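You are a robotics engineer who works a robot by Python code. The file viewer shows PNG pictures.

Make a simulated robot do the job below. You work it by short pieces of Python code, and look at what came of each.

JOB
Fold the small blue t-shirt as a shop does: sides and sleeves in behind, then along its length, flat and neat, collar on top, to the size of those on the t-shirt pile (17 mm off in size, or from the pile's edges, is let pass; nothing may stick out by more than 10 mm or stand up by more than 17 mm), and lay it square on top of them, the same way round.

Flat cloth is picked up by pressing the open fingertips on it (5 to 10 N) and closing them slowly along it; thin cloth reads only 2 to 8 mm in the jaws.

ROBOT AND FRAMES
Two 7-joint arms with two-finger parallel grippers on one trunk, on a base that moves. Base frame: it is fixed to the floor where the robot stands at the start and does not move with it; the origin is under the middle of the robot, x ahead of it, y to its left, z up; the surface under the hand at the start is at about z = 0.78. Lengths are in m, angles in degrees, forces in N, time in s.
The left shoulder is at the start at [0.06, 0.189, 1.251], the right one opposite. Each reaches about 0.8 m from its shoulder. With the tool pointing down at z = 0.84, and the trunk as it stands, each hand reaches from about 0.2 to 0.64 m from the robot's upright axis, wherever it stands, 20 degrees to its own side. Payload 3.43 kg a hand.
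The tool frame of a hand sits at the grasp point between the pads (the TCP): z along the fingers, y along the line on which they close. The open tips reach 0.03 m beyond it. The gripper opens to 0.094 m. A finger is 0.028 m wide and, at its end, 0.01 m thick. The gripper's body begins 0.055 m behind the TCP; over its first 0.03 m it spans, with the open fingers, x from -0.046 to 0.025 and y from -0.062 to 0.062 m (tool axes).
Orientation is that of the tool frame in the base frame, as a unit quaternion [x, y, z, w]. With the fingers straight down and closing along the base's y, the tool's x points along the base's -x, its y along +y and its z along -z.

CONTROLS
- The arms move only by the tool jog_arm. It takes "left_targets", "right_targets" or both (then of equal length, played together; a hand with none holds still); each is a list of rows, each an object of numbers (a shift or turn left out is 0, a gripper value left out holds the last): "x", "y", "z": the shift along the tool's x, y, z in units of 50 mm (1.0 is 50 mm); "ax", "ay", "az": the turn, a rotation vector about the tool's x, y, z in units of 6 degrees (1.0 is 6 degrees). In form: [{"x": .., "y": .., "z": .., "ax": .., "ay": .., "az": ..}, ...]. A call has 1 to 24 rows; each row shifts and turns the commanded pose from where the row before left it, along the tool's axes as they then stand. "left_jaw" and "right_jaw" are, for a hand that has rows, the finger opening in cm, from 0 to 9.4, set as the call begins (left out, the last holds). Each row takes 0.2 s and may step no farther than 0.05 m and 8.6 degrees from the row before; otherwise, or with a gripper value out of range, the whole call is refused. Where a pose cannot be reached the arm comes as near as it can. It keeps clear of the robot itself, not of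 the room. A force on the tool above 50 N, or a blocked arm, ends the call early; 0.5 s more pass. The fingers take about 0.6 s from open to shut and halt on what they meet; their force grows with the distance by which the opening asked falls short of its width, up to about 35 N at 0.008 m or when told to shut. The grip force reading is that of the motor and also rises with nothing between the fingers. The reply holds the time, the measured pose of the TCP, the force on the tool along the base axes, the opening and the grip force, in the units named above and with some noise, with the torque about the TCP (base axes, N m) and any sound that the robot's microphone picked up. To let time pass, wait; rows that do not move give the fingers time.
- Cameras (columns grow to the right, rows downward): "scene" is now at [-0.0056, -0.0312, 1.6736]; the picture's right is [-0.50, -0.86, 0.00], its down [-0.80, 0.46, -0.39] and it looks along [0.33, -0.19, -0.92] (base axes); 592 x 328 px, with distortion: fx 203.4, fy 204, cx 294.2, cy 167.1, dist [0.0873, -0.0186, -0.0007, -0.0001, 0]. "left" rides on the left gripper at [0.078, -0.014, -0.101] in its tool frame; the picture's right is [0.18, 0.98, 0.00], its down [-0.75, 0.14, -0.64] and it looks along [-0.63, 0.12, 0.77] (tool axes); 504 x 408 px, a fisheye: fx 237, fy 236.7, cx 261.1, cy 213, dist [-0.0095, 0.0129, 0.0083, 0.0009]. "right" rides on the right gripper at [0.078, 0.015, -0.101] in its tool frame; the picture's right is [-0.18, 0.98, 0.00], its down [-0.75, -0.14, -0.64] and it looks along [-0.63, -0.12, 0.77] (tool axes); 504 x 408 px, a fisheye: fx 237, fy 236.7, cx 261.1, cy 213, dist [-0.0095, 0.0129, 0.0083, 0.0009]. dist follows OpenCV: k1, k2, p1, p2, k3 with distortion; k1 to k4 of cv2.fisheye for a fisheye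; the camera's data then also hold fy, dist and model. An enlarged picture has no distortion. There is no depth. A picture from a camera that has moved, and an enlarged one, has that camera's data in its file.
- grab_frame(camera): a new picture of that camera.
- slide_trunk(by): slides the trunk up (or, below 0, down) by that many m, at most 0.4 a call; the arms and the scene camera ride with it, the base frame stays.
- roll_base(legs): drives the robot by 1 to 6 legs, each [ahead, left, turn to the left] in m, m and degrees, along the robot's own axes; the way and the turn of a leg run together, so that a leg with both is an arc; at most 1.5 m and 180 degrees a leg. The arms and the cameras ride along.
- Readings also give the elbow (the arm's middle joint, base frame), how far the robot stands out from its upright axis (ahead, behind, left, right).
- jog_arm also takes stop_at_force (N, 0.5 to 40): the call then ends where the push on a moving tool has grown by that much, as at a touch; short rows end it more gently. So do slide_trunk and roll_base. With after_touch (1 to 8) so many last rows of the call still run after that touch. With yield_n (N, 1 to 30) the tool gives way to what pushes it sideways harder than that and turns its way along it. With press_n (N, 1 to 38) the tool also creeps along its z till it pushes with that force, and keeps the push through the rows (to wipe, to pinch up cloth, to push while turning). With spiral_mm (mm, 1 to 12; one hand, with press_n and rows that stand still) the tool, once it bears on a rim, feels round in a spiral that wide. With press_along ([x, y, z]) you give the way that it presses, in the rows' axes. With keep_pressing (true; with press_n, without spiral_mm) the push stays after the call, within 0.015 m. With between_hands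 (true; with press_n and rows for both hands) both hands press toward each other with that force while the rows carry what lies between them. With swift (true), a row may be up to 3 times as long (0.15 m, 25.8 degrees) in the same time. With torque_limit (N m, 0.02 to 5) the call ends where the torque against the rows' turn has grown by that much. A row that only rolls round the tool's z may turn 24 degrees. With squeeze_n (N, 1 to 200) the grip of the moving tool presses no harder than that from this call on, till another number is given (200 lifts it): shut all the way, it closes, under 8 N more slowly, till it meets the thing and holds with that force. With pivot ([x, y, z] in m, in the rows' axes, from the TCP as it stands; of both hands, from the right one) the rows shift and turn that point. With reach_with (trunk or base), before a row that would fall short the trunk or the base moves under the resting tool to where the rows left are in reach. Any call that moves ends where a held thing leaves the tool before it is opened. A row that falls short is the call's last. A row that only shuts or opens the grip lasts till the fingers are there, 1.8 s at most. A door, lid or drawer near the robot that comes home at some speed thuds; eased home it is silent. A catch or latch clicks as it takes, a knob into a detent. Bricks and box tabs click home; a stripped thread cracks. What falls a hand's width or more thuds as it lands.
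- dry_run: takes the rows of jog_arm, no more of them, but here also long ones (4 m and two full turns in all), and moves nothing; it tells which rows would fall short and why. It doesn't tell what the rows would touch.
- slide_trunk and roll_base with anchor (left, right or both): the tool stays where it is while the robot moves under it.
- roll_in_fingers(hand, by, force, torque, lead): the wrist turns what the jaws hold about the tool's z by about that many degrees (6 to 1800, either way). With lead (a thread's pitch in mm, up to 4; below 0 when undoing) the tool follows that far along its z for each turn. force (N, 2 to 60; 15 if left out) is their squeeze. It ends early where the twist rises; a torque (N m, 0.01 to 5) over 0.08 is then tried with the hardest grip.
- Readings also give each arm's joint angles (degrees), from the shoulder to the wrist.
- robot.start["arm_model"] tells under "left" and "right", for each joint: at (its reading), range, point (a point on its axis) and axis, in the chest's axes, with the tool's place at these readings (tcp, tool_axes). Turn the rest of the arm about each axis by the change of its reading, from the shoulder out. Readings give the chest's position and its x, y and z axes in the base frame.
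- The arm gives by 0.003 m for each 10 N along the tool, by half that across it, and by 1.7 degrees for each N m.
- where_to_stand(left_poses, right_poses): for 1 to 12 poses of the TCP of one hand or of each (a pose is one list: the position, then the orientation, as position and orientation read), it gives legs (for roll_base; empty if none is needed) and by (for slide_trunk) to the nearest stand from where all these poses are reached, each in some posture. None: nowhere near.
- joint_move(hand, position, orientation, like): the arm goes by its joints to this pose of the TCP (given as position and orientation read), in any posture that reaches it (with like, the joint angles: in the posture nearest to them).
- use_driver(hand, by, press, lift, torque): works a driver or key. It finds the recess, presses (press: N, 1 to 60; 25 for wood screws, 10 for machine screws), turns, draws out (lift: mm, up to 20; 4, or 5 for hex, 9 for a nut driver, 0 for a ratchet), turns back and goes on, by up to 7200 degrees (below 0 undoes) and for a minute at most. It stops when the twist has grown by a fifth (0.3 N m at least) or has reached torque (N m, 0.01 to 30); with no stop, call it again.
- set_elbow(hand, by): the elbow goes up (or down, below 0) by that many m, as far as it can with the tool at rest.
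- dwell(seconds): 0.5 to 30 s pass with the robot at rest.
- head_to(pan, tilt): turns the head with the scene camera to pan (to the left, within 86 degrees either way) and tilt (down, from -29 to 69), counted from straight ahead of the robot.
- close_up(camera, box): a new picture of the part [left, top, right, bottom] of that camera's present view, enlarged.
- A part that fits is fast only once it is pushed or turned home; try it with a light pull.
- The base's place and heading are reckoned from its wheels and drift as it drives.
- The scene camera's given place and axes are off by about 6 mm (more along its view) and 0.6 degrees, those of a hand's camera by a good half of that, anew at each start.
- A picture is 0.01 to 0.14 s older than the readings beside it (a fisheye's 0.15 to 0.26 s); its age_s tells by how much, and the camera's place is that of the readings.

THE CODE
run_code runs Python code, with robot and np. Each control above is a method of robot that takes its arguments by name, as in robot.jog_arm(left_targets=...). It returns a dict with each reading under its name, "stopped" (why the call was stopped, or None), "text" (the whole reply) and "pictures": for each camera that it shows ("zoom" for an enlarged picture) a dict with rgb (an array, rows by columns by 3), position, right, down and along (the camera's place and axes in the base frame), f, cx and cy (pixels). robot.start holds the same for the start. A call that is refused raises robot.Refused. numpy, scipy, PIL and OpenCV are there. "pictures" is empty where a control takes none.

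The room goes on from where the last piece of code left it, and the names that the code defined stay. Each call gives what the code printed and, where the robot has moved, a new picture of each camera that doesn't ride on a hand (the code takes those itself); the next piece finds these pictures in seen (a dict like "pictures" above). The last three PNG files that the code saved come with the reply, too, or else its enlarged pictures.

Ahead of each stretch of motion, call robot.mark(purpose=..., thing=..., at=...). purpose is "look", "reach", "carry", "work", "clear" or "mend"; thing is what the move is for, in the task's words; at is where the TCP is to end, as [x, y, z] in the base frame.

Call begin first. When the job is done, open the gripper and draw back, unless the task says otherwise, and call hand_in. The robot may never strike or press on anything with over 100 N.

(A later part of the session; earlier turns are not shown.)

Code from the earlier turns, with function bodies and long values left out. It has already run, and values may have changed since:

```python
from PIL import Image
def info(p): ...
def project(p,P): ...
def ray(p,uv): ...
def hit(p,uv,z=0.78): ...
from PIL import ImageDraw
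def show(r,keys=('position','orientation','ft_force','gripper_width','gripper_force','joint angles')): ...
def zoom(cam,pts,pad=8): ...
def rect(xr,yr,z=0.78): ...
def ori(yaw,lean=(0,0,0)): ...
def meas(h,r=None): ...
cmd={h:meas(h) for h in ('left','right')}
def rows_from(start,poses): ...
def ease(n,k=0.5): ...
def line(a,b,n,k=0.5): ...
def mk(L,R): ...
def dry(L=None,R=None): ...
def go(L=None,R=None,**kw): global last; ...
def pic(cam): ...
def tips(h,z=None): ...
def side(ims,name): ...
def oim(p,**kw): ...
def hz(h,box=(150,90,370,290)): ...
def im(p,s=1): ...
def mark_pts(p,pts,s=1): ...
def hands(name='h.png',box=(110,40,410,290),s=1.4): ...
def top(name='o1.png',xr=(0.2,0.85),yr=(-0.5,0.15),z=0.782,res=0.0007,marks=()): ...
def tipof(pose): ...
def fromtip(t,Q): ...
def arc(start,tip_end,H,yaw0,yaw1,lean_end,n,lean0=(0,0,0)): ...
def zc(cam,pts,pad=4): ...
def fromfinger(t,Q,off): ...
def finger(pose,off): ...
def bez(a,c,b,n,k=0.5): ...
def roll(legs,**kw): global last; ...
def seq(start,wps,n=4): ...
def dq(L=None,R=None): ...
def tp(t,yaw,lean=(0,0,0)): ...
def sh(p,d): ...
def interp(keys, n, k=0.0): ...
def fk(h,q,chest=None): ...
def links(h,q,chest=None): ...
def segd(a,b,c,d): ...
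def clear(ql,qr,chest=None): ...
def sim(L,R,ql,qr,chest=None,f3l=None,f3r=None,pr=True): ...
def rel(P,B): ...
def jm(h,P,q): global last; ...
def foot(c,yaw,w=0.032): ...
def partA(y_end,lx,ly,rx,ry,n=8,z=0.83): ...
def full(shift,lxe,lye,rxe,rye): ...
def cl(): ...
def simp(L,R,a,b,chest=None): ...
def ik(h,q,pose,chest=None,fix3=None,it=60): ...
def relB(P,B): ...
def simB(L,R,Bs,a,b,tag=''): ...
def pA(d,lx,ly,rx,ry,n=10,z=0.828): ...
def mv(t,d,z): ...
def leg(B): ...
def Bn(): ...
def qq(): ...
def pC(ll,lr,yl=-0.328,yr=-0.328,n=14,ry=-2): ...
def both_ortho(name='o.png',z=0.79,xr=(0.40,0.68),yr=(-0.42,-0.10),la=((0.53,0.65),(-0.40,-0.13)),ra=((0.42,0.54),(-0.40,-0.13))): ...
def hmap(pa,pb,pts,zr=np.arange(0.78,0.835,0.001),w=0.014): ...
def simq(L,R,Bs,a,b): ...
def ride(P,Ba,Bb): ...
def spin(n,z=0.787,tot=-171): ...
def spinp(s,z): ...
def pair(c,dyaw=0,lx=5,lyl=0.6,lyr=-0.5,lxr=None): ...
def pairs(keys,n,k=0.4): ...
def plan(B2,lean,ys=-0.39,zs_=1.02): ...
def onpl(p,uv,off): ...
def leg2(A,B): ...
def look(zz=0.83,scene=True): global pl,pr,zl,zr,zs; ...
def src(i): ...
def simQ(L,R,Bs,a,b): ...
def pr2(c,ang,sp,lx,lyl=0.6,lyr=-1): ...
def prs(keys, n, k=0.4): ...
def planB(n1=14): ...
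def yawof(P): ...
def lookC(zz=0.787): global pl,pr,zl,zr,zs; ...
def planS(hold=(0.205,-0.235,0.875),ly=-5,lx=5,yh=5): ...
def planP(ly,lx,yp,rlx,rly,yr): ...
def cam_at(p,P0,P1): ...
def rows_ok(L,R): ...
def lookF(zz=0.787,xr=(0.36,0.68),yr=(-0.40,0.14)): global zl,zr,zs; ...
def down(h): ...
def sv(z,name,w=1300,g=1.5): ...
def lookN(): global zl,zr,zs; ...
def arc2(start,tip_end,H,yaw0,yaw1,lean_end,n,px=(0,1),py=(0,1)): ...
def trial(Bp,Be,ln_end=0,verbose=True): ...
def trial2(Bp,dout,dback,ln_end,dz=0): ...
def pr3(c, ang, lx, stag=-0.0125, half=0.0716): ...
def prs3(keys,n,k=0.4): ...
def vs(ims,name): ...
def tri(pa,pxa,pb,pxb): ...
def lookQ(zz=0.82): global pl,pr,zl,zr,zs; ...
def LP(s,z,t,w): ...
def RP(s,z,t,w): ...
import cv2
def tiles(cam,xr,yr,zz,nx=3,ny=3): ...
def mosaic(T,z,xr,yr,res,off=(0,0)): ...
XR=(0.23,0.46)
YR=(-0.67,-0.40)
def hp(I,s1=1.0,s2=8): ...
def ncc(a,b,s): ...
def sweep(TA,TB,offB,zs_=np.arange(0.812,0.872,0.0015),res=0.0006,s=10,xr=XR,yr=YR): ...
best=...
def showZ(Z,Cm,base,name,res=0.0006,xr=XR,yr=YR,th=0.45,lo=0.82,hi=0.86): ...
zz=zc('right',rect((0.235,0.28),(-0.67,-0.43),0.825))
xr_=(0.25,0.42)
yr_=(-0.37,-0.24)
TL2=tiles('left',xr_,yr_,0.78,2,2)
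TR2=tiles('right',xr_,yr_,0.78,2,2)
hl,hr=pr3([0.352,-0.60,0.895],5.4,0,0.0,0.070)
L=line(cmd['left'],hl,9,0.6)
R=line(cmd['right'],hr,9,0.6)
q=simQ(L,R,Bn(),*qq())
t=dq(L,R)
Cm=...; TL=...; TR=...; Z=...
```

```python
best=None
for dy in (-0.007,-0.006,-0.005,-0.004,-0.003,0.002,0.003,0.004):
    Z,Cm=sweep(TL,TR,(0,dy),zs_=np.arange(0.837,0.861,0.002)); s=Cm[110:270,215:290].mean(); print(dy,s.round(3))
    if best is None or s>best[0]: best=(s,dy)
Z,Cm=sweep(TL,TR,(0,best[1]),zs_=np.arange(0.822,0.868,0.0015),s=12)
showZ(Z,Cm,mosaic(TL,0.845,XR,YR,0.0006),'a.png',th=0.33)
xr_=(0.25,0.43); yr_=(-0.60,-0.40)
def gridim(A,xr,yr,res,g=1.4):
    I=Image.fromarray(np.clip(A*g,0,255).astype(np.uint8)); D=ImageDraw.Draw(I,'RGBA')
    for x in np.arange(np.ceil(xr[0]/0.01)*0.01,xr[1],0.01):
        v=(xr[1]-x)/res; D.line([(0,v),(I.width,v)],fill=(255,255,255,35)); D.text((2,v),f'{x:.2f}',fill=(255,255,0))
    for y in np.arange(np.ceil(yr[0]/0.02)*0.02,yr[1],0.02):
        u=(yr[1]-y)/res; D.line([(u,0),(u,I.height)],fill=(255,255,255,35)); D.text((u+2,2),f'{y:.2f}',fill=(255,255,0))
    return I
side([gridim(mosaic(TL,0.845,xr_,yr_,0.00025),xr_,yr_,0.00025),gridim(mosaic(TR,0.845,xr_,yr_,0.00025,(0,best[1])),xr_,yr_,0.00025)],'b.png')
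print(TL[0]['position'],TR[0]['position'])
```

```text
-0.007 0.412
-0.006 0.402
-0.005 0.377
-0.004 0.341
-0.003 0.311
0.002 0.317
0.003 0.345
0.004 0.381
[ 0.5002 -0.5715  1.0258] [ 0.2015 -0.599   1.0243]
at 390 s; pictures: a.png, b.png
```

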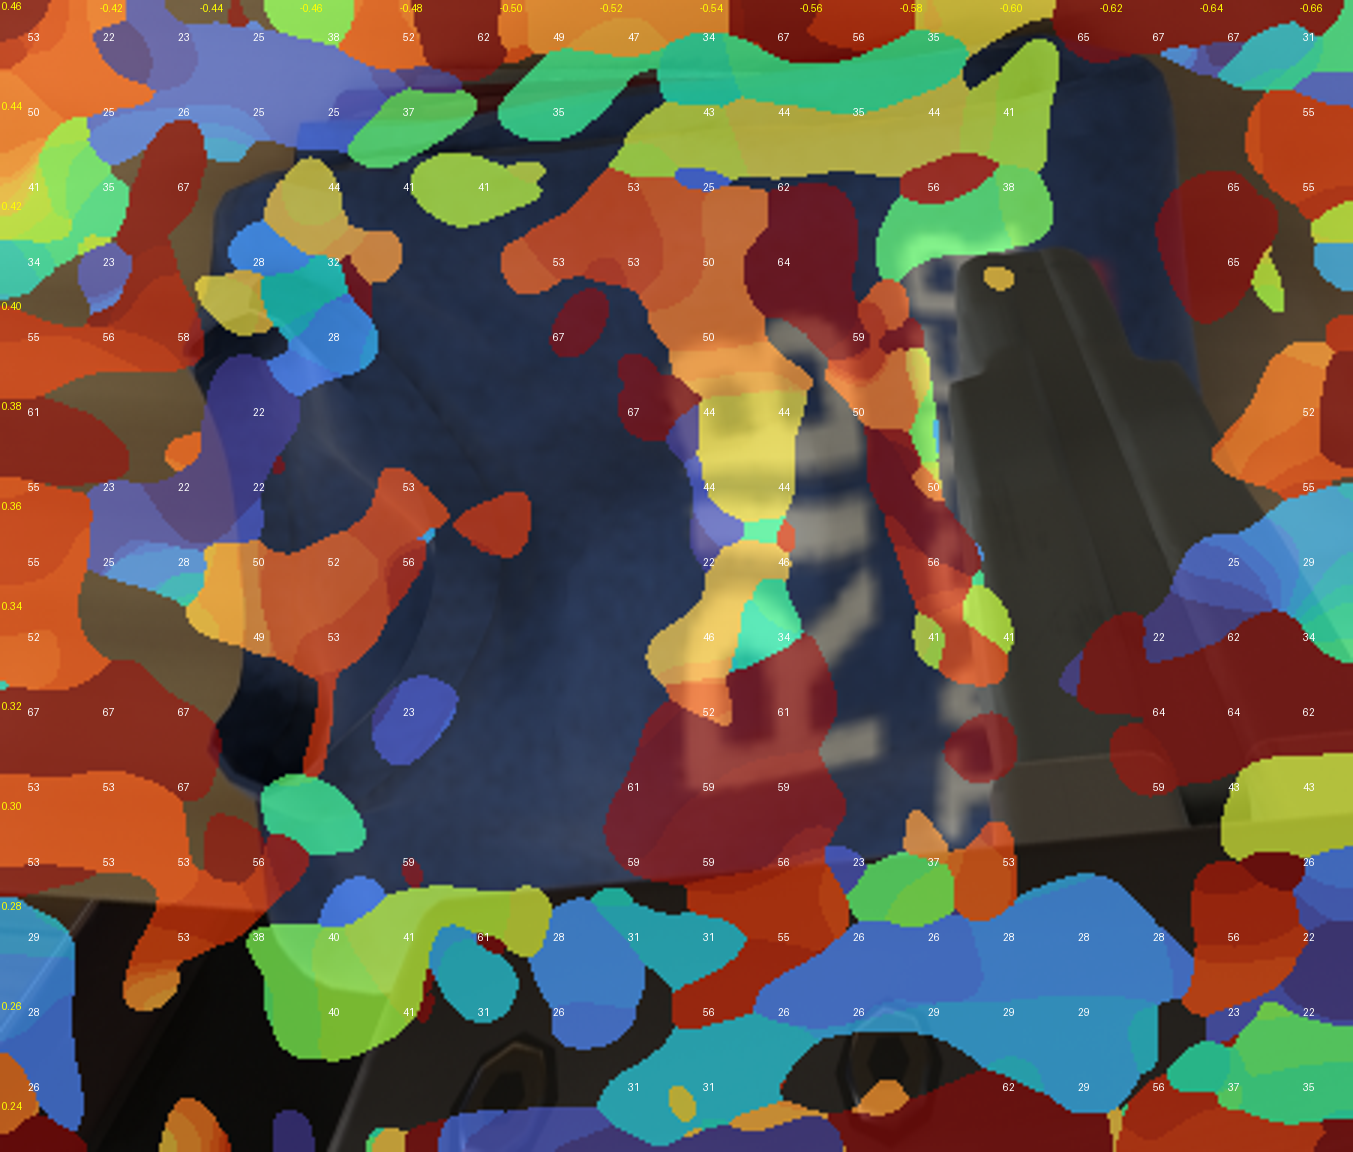

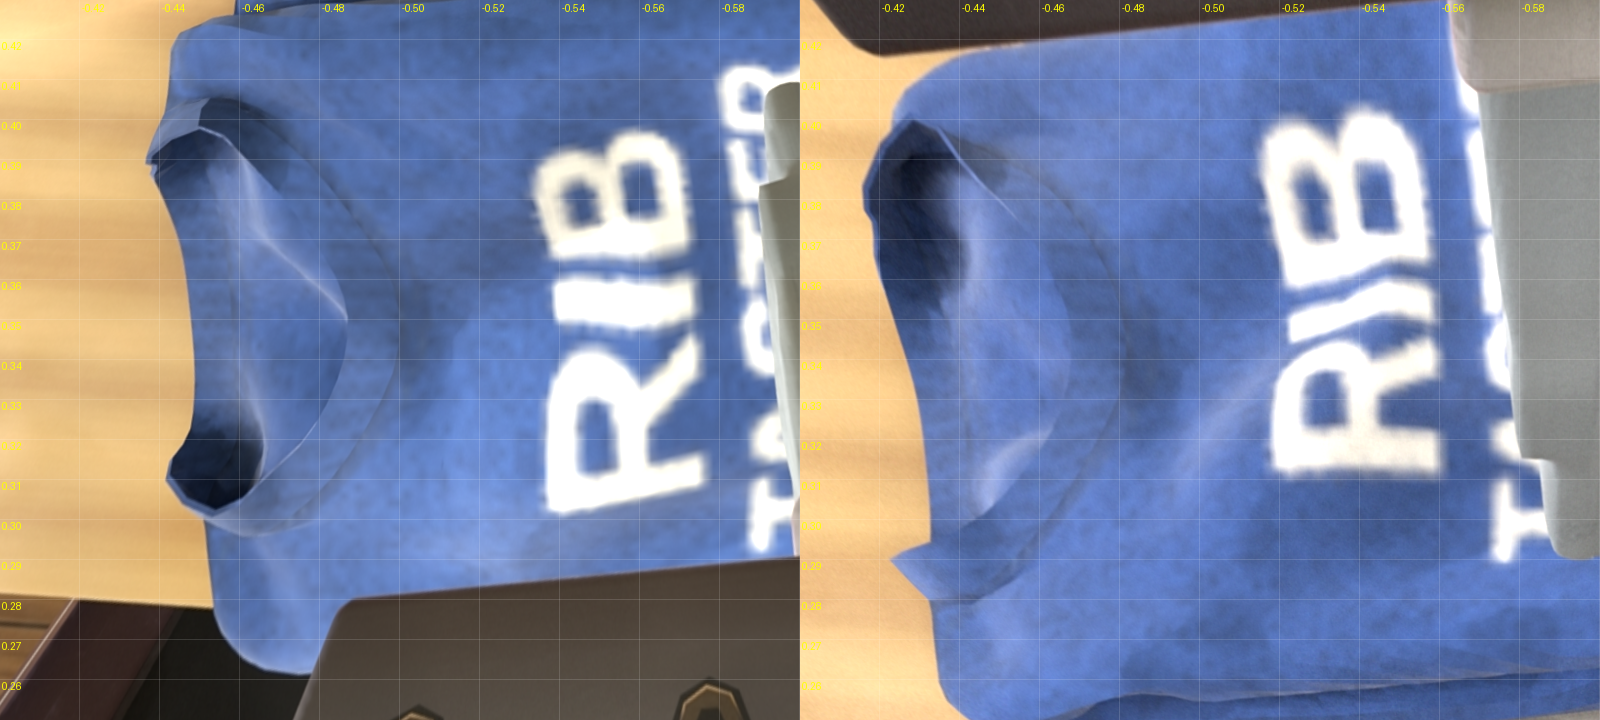

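```python
best=None
for dy in (0.008,0.009,0.010,0.011,0.012):
    Z,Cm=sweep(TL,TR,(0,dy),zs_=np.arange(0.837,0.861,0.002)); s=Cm[110:270,215:290].mean(); print(dy,s.round(3))
    if best is None or s>best[0]: best=(s,dy)
Z,Cm=sweep(TL,TR,(0,best[1]),zs_=np.arange(0.822,0.868,0.0015),s=12)
showZ(Z,Cm,mosaic(TL,0.845,XR,YR,0.0006),'a.png',th=0.3)
side([gridim(mosaic(TL,0.845,xr_,yr_,0.00025),xr_,yr_,0.00025),gridim(mosaic(TR,0.845,xr_,yr_,0.00025,(0,best[1])),xr_,yr_,0.00025)],'b.png')
xt=(0.27,0.42); yt=(-0.40,-0.33)
TL2=tiles('left',xt,yt,0.78,2,1); TR2=tiles('right',xt,yt,0.78,2,1)
for z in np.arange(0.768,0.790,0.002):
    a=hp(mosaic(TL2,z,xt,yt,0.0006),3,25); b=hp(mosaic(TR2,z,xt,yt,0.0006,(0,best[1])),3,25)
    a=a[40:-30,10:-40]; b=b[40:-30,10:-40]
    print(round(z,3),round(float((a*b).sum()/np.sqrt((a*a).sum()*(b*b).sum())),3))
```

```text
0.008 0.616
0.009 0.677
0.01 0.687
0.011 0.64
0.012 0.564
0.768 0.572
0.77 0.663
0.772 0.746
0.774 0.805
0.776 0.815
0.778 0.756
0.78 0.625
0.782 0.428
0.784 0.182
0.786 -0.092
0.788 -0.358
0.79 -0.584
at 390 s; pictures: a.png, b.png
```

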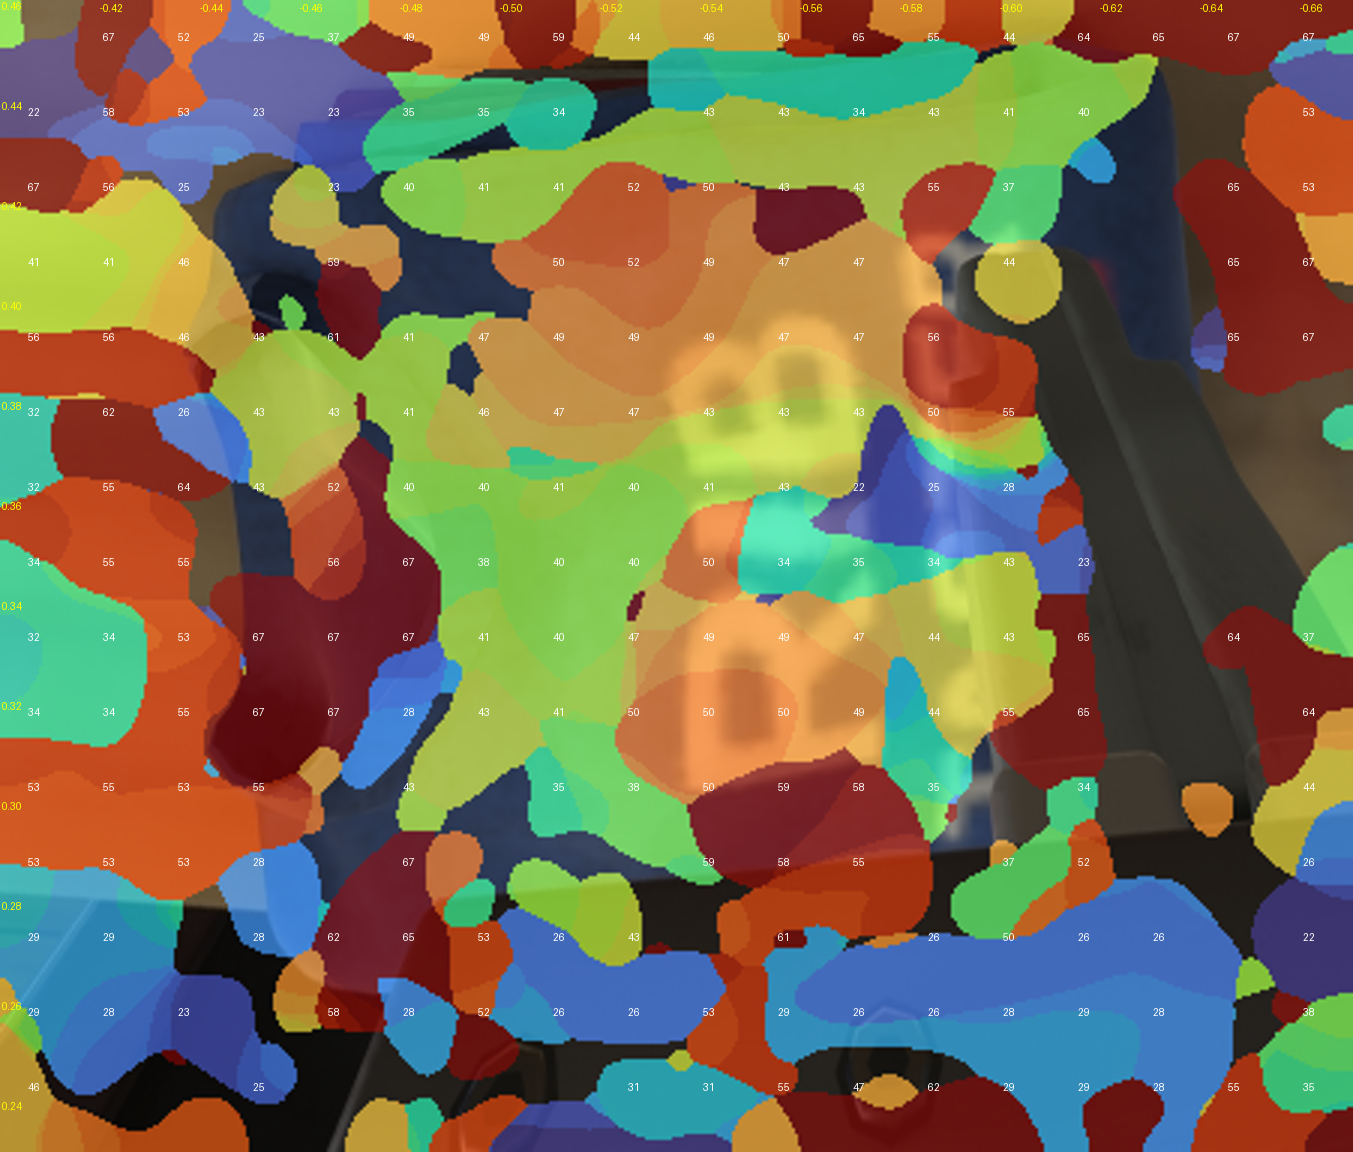

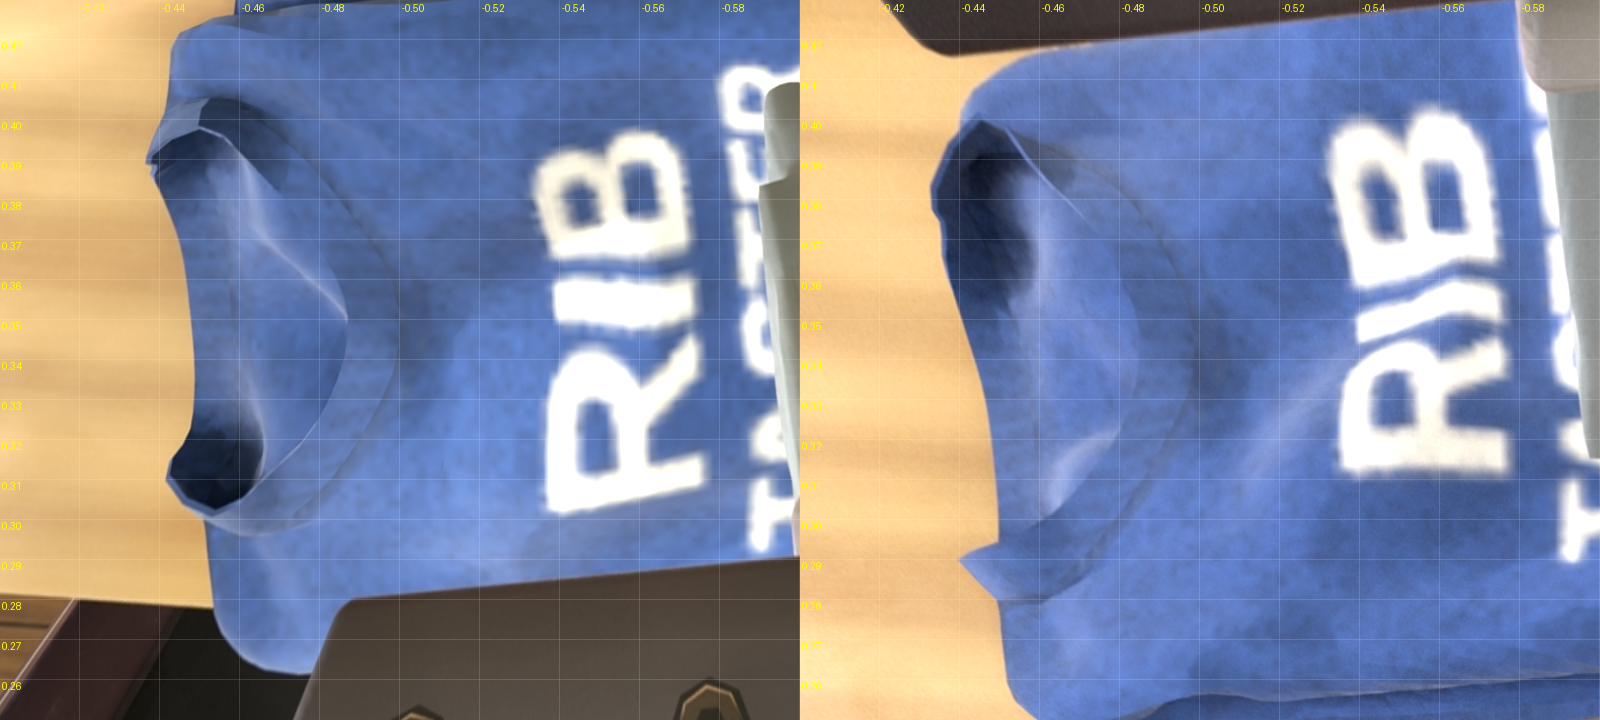

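```python
for h in cmd: cmd[h]=meas(h)
PL=tp([0.403,-0.526,0.834],-174.6,(0,9,0)); PR=tp([0.312,-0.546,0.834],5.4,(0,-10,0))
L=bez(cmd['left'],PL[0]+[0.004,0,0.05],PL,9)+[PL]*2; R=bez(cmd['right'],PR[0]+[-0.004,0,0.05],PR,9)+[PR]*2
q=simQ(L,R,Bn(),*qq()); t=dq(L,R); print(t[:200],q[0].round(),q[1].round(),q[2:])
if 'every row' in t and q[2]>12:
    robot.mark(purpose='work',thing='small blue t-shirt: pat it flat',at=[float(v) for v in PR[0]])
    go(L,R,left_jaw=2.2,right_jaw=2.2,stop_at_force=8); print(cl())
    side([im(pic('left'),1.5),im(pic('right'),1.5)],'b.png')
```

```text
every row is in reach [   1.   80.   -1.   68.    9.   40. -141.] [-34.  73.   6.  75.   5.  16. -18.] (35, 0.0001, 11)
clock: 394.5
stopped: None clock 394.5 base [-0.1061, -0.3048, -41.6] chest [-0.1057, -0.3044, 1.2504]
left position=[0.4078, -0.526, 0.8645] orientation=[0.996, 0.047, -0.08, -0.002] ft_force=[0.4, -0.3, 1.1] gripper_width=0.022 gripper_force=0.1 joint angles=[1.1, 79.4, -0.3, 67.8, 9.4, 40.3, -141.6]
right position=[0.3073, -0.5464, 0.8644] orientation=[-0.045, 0.995, -0.004, 0.087] ft_force=[-0.6, -0.4, 0.8] gripper_width=0.022 gripper_force=0.1 joint angles=[-34.1, 72.1, 6.8, 75.2, 4.7, 15.8, -17.1]
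(np.float64(0.036), 'body', 'body')
at 395 s; pictures: scene, b.png
```

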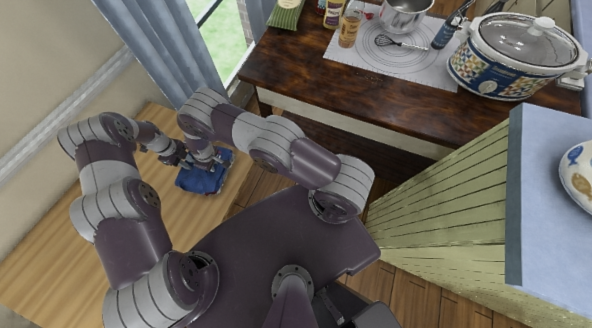

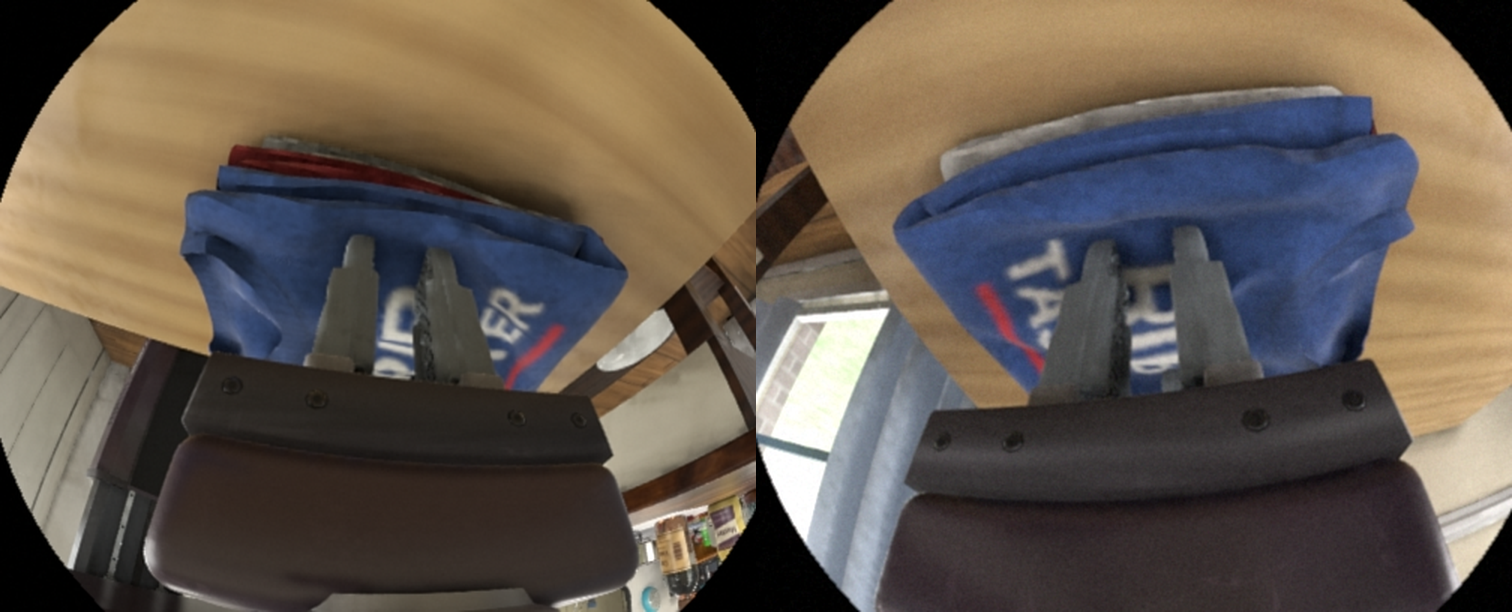

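```python
for h in cmd: cmd[h]=meas(h)
go([cmd['left']]*5,[cmd['right']]*5,press_n=4)
hl,hr=pr3([0.354,-0.625,0.90],5.4,0,0.0,0.070)
uL=sh(cmd['left'],[0.002,0,0.025]); uR=sh(cmd['right'],[-0.002,0,0.025])
L=line(cmd['left'],uL,2,0.5)+bez(uL,uL[0]+[0.005,-0.005,0.04],hl,8)+[hl]*2; R=line(cmd['right'],uR,2,0.5)+bez(uR,uR[0]+[-0.005,-0.005,0.04],hr,8)+[hr]*2
q=simQ(L,R,Bn(),*qq()); t=dq(L,R); print(t[:200],q[0].round(),q[1].round(),q[2:])
def measure(dys=(0.004,0.006,0.008,0.010,0.012)):
    global TL,TR,Z,Cm,dyb
    TL=tiles('left',XR,YR,0.84); TR=tiles('right',XR,YR,0.84)
    sc=[]
    for dy in dys:
        Z,Cm=sweep(TL,TR,(0,dy),zs_=np.arange(0.835,0.857,0.002)); sc.append(Cm[110:270,215:310].mean())
    i=int(np.argmax(sc)); dyb=dys[i]
    if 0<i<len(dys)-1: dyb+= (dys[1]-dys[0])*0.5*(sc[i-1]-sc[i+1])/(sc[i-1]-2*sc[i]+sc[i+1])
    print(np.round(sc,3),dyb)
    Z,Cm=sweep(TL,TR,(0,dyb),zs_=np.arange(0.826,0.862,0.001),s=12)
    showZ(Z,Cm,mosaic(TL,0.843,XR,YR,0.0006),'a.png',th=0.3)
    side([gridim(mosaic(TL,0.843,XR,YR,0.00036),XR,YR,0.00036),gridim(mosaic(TR,0.843,XR,YR,0.00036,(0,dyb)),XR,YR,0.00036)],'b.png')
    zs=zc('scene',rect((0.22,0.46),(-0.68,-0.40),0.83),pad=1); sv(zs,'c.png',1100,1.4)
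if 'every row' in t and q[2]>12:
    robot.mark(purpose='clear',thing='small blue t-shirt',at=[float(v) for v in hr[0]])
    go(L,R); print(cl()); measure()
```

```text
clock: 396.1
stopped: None clock 396.1 base [-0.1061, -0.3048, -41.6] chest [-0.1059, -0.3043, 1.2504]
left position=[0.4078, -0.5257, 0.8624] orientation=[0.996, 0.047, -0.08, -0.002] ft_force=[0.7, -0.3, 2.8] gripper_width=0.022 gripper_force=0.0 joint angles=[1.1, 79.7, -0.3, 67.4, 9.4, 40.3, -141.6]
right position=[0.3074, -0.5466, 0.8623] orientation=[-0.045, 0.995, -0.004, 0.087] ft_force=[-0.9, 0.4, 2.1] gripper_width=0.022 gripper_force=0.0 joint angles=[-34.1, 72.5, 6.8, 74.8, 4.7, 15.8, -17.2]
every row is in reach [  -7.   83.   -8.   53.    1.   52. -126.] [-24.  67.   3.  75.   1.  34. -23.] (38, 0.0001, 3)
clock: 398.8
stopped: None clock 398.8 base [-0.1061, -0.3048, -41.6] chest [-0.1057, -0.3051, 1.2504]
left position=[0.4234, -0.6195, 0.9289] orientation=[0.999, 0.048, -0.004, -0.002] ft_force=[0.1, -0.3, 0.4] gripper_width=0.022 gripper_force=0.0 joint angles=[-7.4, 81.6, -6.4, 54.2, 0.1, 50.8, -125.4]
right position=[0.2838, -0.6312, 0.9296] orientation=[-0.045, 0.999, -0.001, 0.01] ft_force=[-0.3, -0.2, -0.3] gripper_width=0.022 gripper_force=0.1 joint angles=[-24.4, 65.8, 3.8, 75.5, 0.5, 33.6, -22.9]
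(np.float64(0.048), 'body', 'body')
[0.274 0.352 0.498 0.654 0.638] 0.010818556
at 399 s; pictures: scene, a.png, b.png, c.png
```

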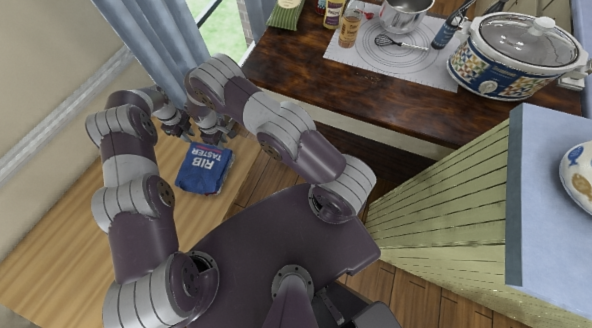

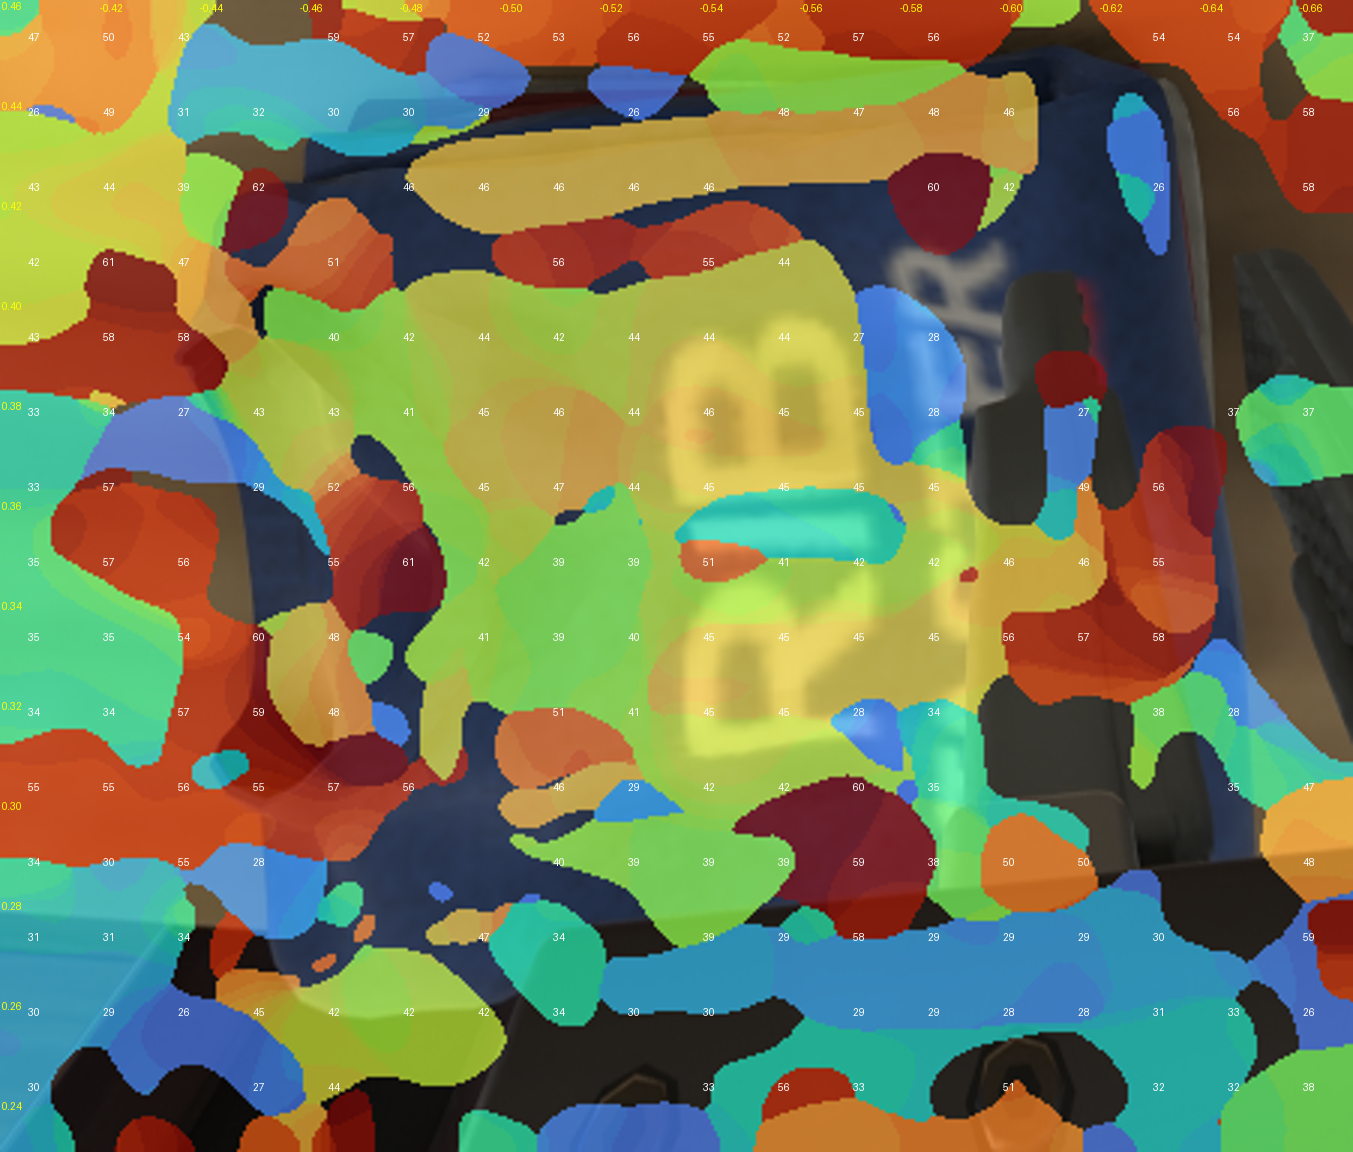

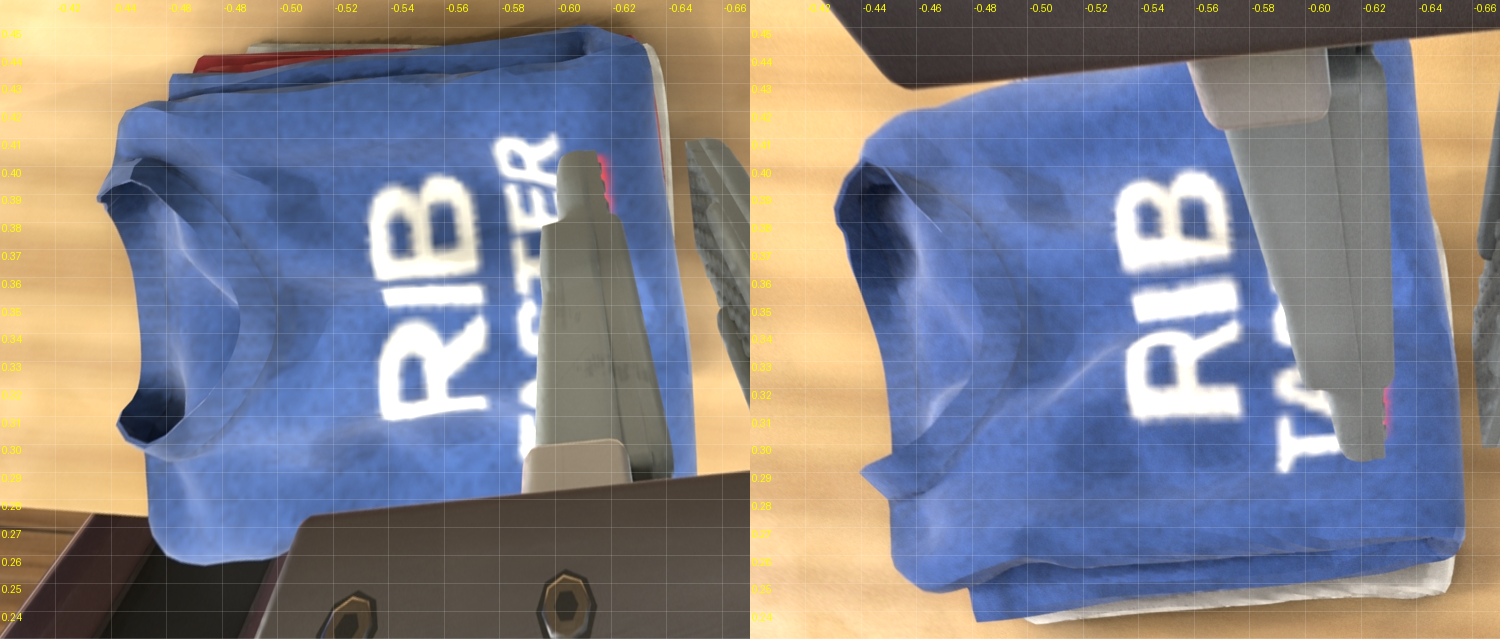

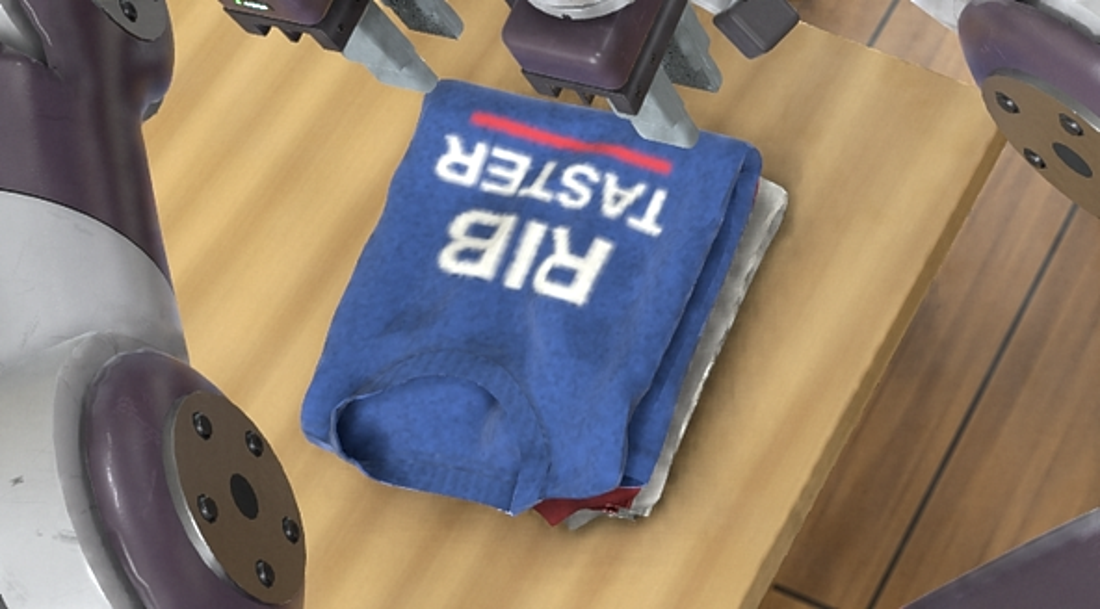

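```python
xr_=(0.228,0.292); yr_=(-0.67,-0.42)
zs=tiles('scene',xr_,yr_,0.825,1,3); zrr=tiles('right',xr_,yr_,0.825,1,3); xf=(0.405,0.462); zll=tiles('left',xf,yr_,0.825,1,3); zsf=tiles('scene',xf,yr_,0.825,1,3)
vs([gridim(mosaic(zrr,0.825,xr_,yr_,0.0002),xr_,yr_,0.0002,1.6),gridim(mosaic(zs,0.825,xr_,yr_,0.0002),xr_,yr_,0.0002,1.6),gridim(mosaic(zll,0.825,xf,yr_,0.0002),xf,yr_,0.0002,1.6),gridim(mosaic(zsf,0.825,xf,yr_,0.0002),xf,yr_,0.0002,1.6)],'a.png')
print(zrr[0]['position'],zs[0]['position'],zll[0]['position'])
```

```text
[ 0.2027 -0.6236  1.0283] [-0.1306 -0.3229  1.6736] [ 0.5002 -0.5984  1.0289]
at 399 s; pictures: a.png
```

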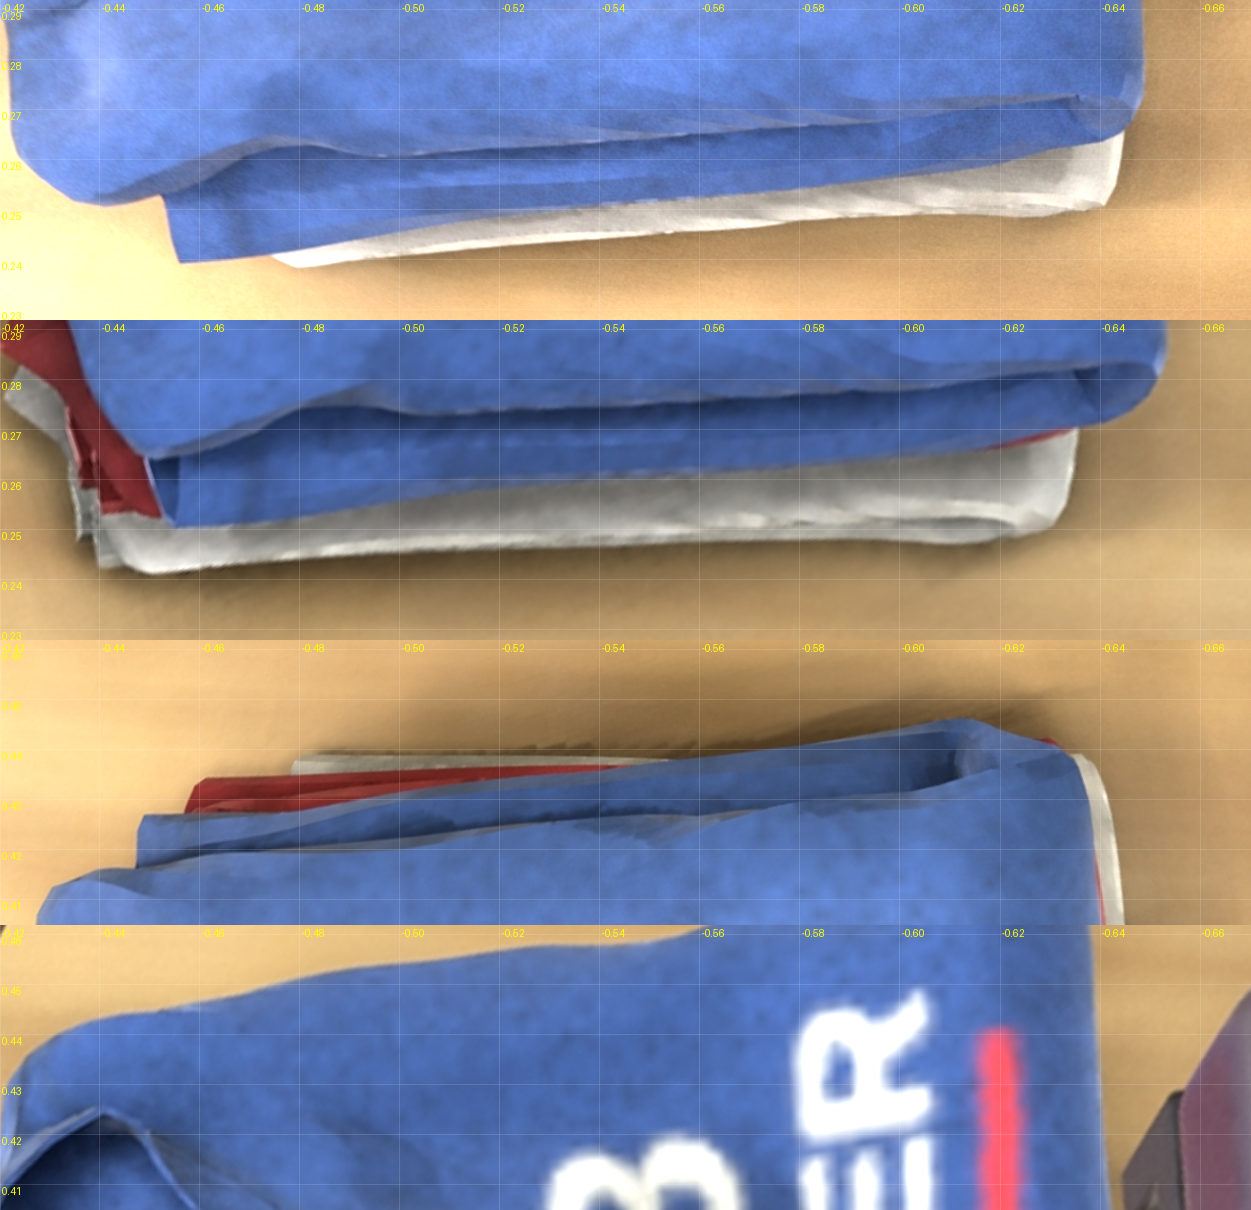

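```python
for h in cmd: cmd[h]=meas(h)
TRa=tiles('right',(0.228,0.292),(-0.52,-0.42),0.822,1,1); TSa=tiles('scene',(0.228,0.292),(-0.52,-0.42),0.822,1,1)
hl=tp([0.36,-0.20,0.95],-135); hr=tp([0.258,-0.470,0.885],95.4)
n=16
L=bez(cmd['left'],[0.47,-0.42,1.0],hl,n,0.6)+[hl]; R=[ (p[0],p[1]) for p in line(cmd['right'],hr,n,0.9)]+[hr]
q=simQ(L,R,Bn(),*qq()); t=dq(L,R); print(t[:200],q[0].round(),q[1].round(),q[2:])
if 'every row' in t and q[2]>12:
    robot.mark(purpose='reach',thing='small blue t-shirt: near hem corner',at=[float(v) for v in hr[0]])
    go(L,R,left_jaw=6,right_jaw=6); print(cl())
    xr_=(0.228,0.292); yr_=(-0.67,-0.42)
    zrr=tiles('right',xr_,yr_,0.825,1,3); print(zrr[0]['position'])
    gridim(mosaic(zrr,0.825,xr_,yr_,0.0002),xr_,yr_,0.0002,1.6).save('a.png')
    side([im(pic('left'),1.5),im(pic('right'),1.5)],'b.png')
```

```text
every row is in reach [  42.   36.   16.  123.   -1.    5. -134.] [-43.  61.   9.  85.   0.  25. -94.] (53, 0.0001, 5)
clock: 402.7
stopped: None clock 402.7 base [-0.1061, -0.3048, -41.6] chest [-0.1058, -0.3032, 1.2502]
left position=[0.3607, -0.1998, 0.9801] orientation=[0.925, 0.381, -0.001, 0.001] ft_force=[0.2, -0.4, -0.1] gripper_width=0.06 gripper_force=0.1 joint angles=[42.3, 33.6, 18.9, 121.7, 1.4, 5.7, -137.2]
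right position=[0.258, -0.4701, 0.9143] orientation=[0.739, -0.674, 0.003, 0.001] ft_force=[0.0, -0.1, -0.4] gripper_width=0.06 gripper_force=0.0 joint angles=[-43.7, 60.0, 10.4, 84.5, -0.6, 24.9, -92.8]
(np.float64(0.121), 'j3', 'j4')
[ 0.2499 -0.5478  1.0149]
at 403 s; pictures: scene, a.png, b.png
```

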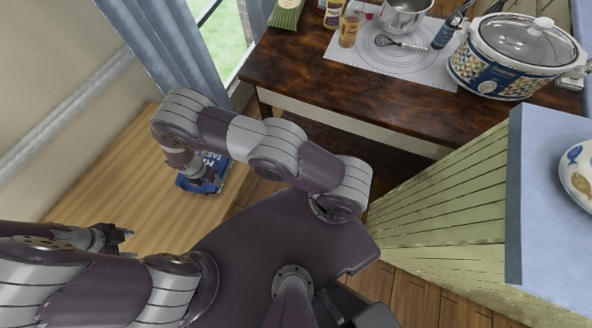

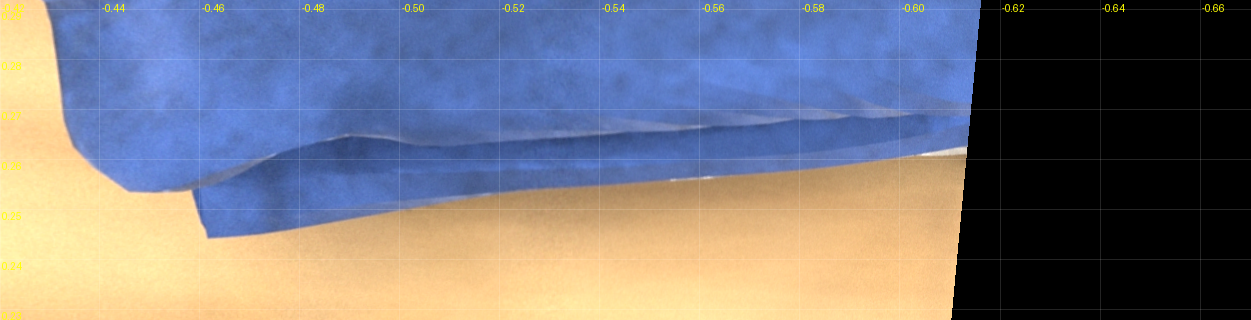

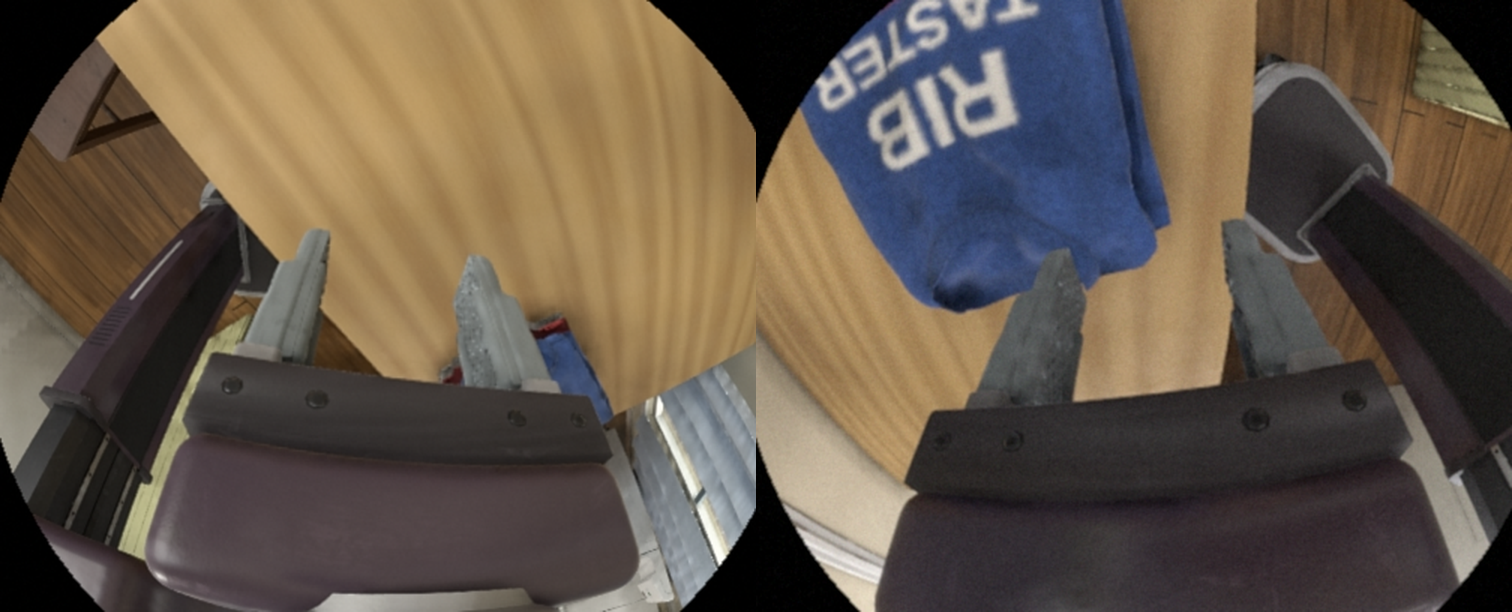

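```python
for h in cmd: cmd[h]=meas(h)
e=np.array([0.9956,0.094,0])   # across the shirt, toward the far side
def TP(x,y,z,t,w=0.09): return fromfinger(np.array([x,y,z]),ori(95.4,(0.094*t,-0.9956*t,0)),w/2)  # inner tip edge of the near finger
for t_ in (24,20,16):
    A=TP(0.235,-0.476,0.8165,t_); B_=TP(0.257,-0.474,0.8165,t_)
    R=bez(cmd['right'],A[0]+[-0.005,0,0.05],A,9)+line(A,B_,4,0.3)
    q=simQ([cmd['left']]*len(R),R,Bn(),*qq()); print(t_,dq(None,R)[:160],q[1].round(),q[2:],finger(B_,-0.045).round(3),finger(B_,0.055).round(3))
```

```text
24 every row is in reach [ -42.   42.   71.   40.   38.    3. -132.] (123, 0.0001, 12) [ 0.339 -0.466  0.853] [ 0.248 -0.475  0.812]
20 every row is in reach [ -42.   50.   51.   56.   32.    3. -127.] (123, 0.0001, 25) [ 0.341 -0.466  0.847] [ 0.248 -0.475  0.813]
16 every row is in reach [ -43.   62.   24.   74.   22.    3. -117.] (123, 0.0001, 25) [ 0.343 -0.466  0.841] [ 0.247 -0.475  0.814]
at 403 s; pictures: scene
```

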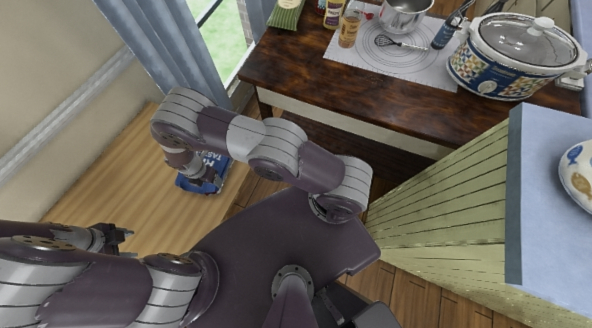

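```python
t_=18
A=TP(0.235,-0.476,0.8165,t_); B_=TP(0.257,-0.474,0.8165,t_)
R=bez(cmd['right'],A[0]+[-0.005,0,0.05],A,9)+[A]
robot.mark(purpose='work',thing='small blue t-shirt: tuck in its near hem corner',at=[float(v) for v in B_[0]])
go(None,R,right_jaw=9.0)
z1=robot.close_up(camera='right',box=[250,30,450,230])['pictures']['zoom']; sv(z1,'a.png',900,1.7)
z2=zc('scene',rect((0.21,0.29),(-0.53,-0.43),0.82),pad=1); sv(z2,'b.png',900,1.5)
print(finger(meas('right'),0.045))
```

```text
clock: 405.1
stopped: None clock 405.1 base [-0.1061, -0.3048, -41.6] chest [-0.1062, -0.303, 1.2502]
left position=[0.3607, -0.1991, 0.98] orientation=[0.925, 0.381, -0.002, 0.001] ft_force=[0.4, -0.5, 0.1] gripper_width=0.06 gripper_force=0.1 joint angles=[42.4, 33.6, 18.9, 121.7, 1.2, 5.8, -137.1]
right position=[0.2682, -0.472, 0.859] orientation=[0.731, -0.664, 0.103, -0.118] ft_force=[0.2, -0.4, -0.4] gripper_width=0.0899 gripper_force=0.1 joint angles=[-42.4, 46.6, 54.2, 58.5, 35.3, 3.3, -129.8]
[ 0.23482099 -0.47498542  0.81655087]
at 405 s; pictures: scene, a.png, b.png
```

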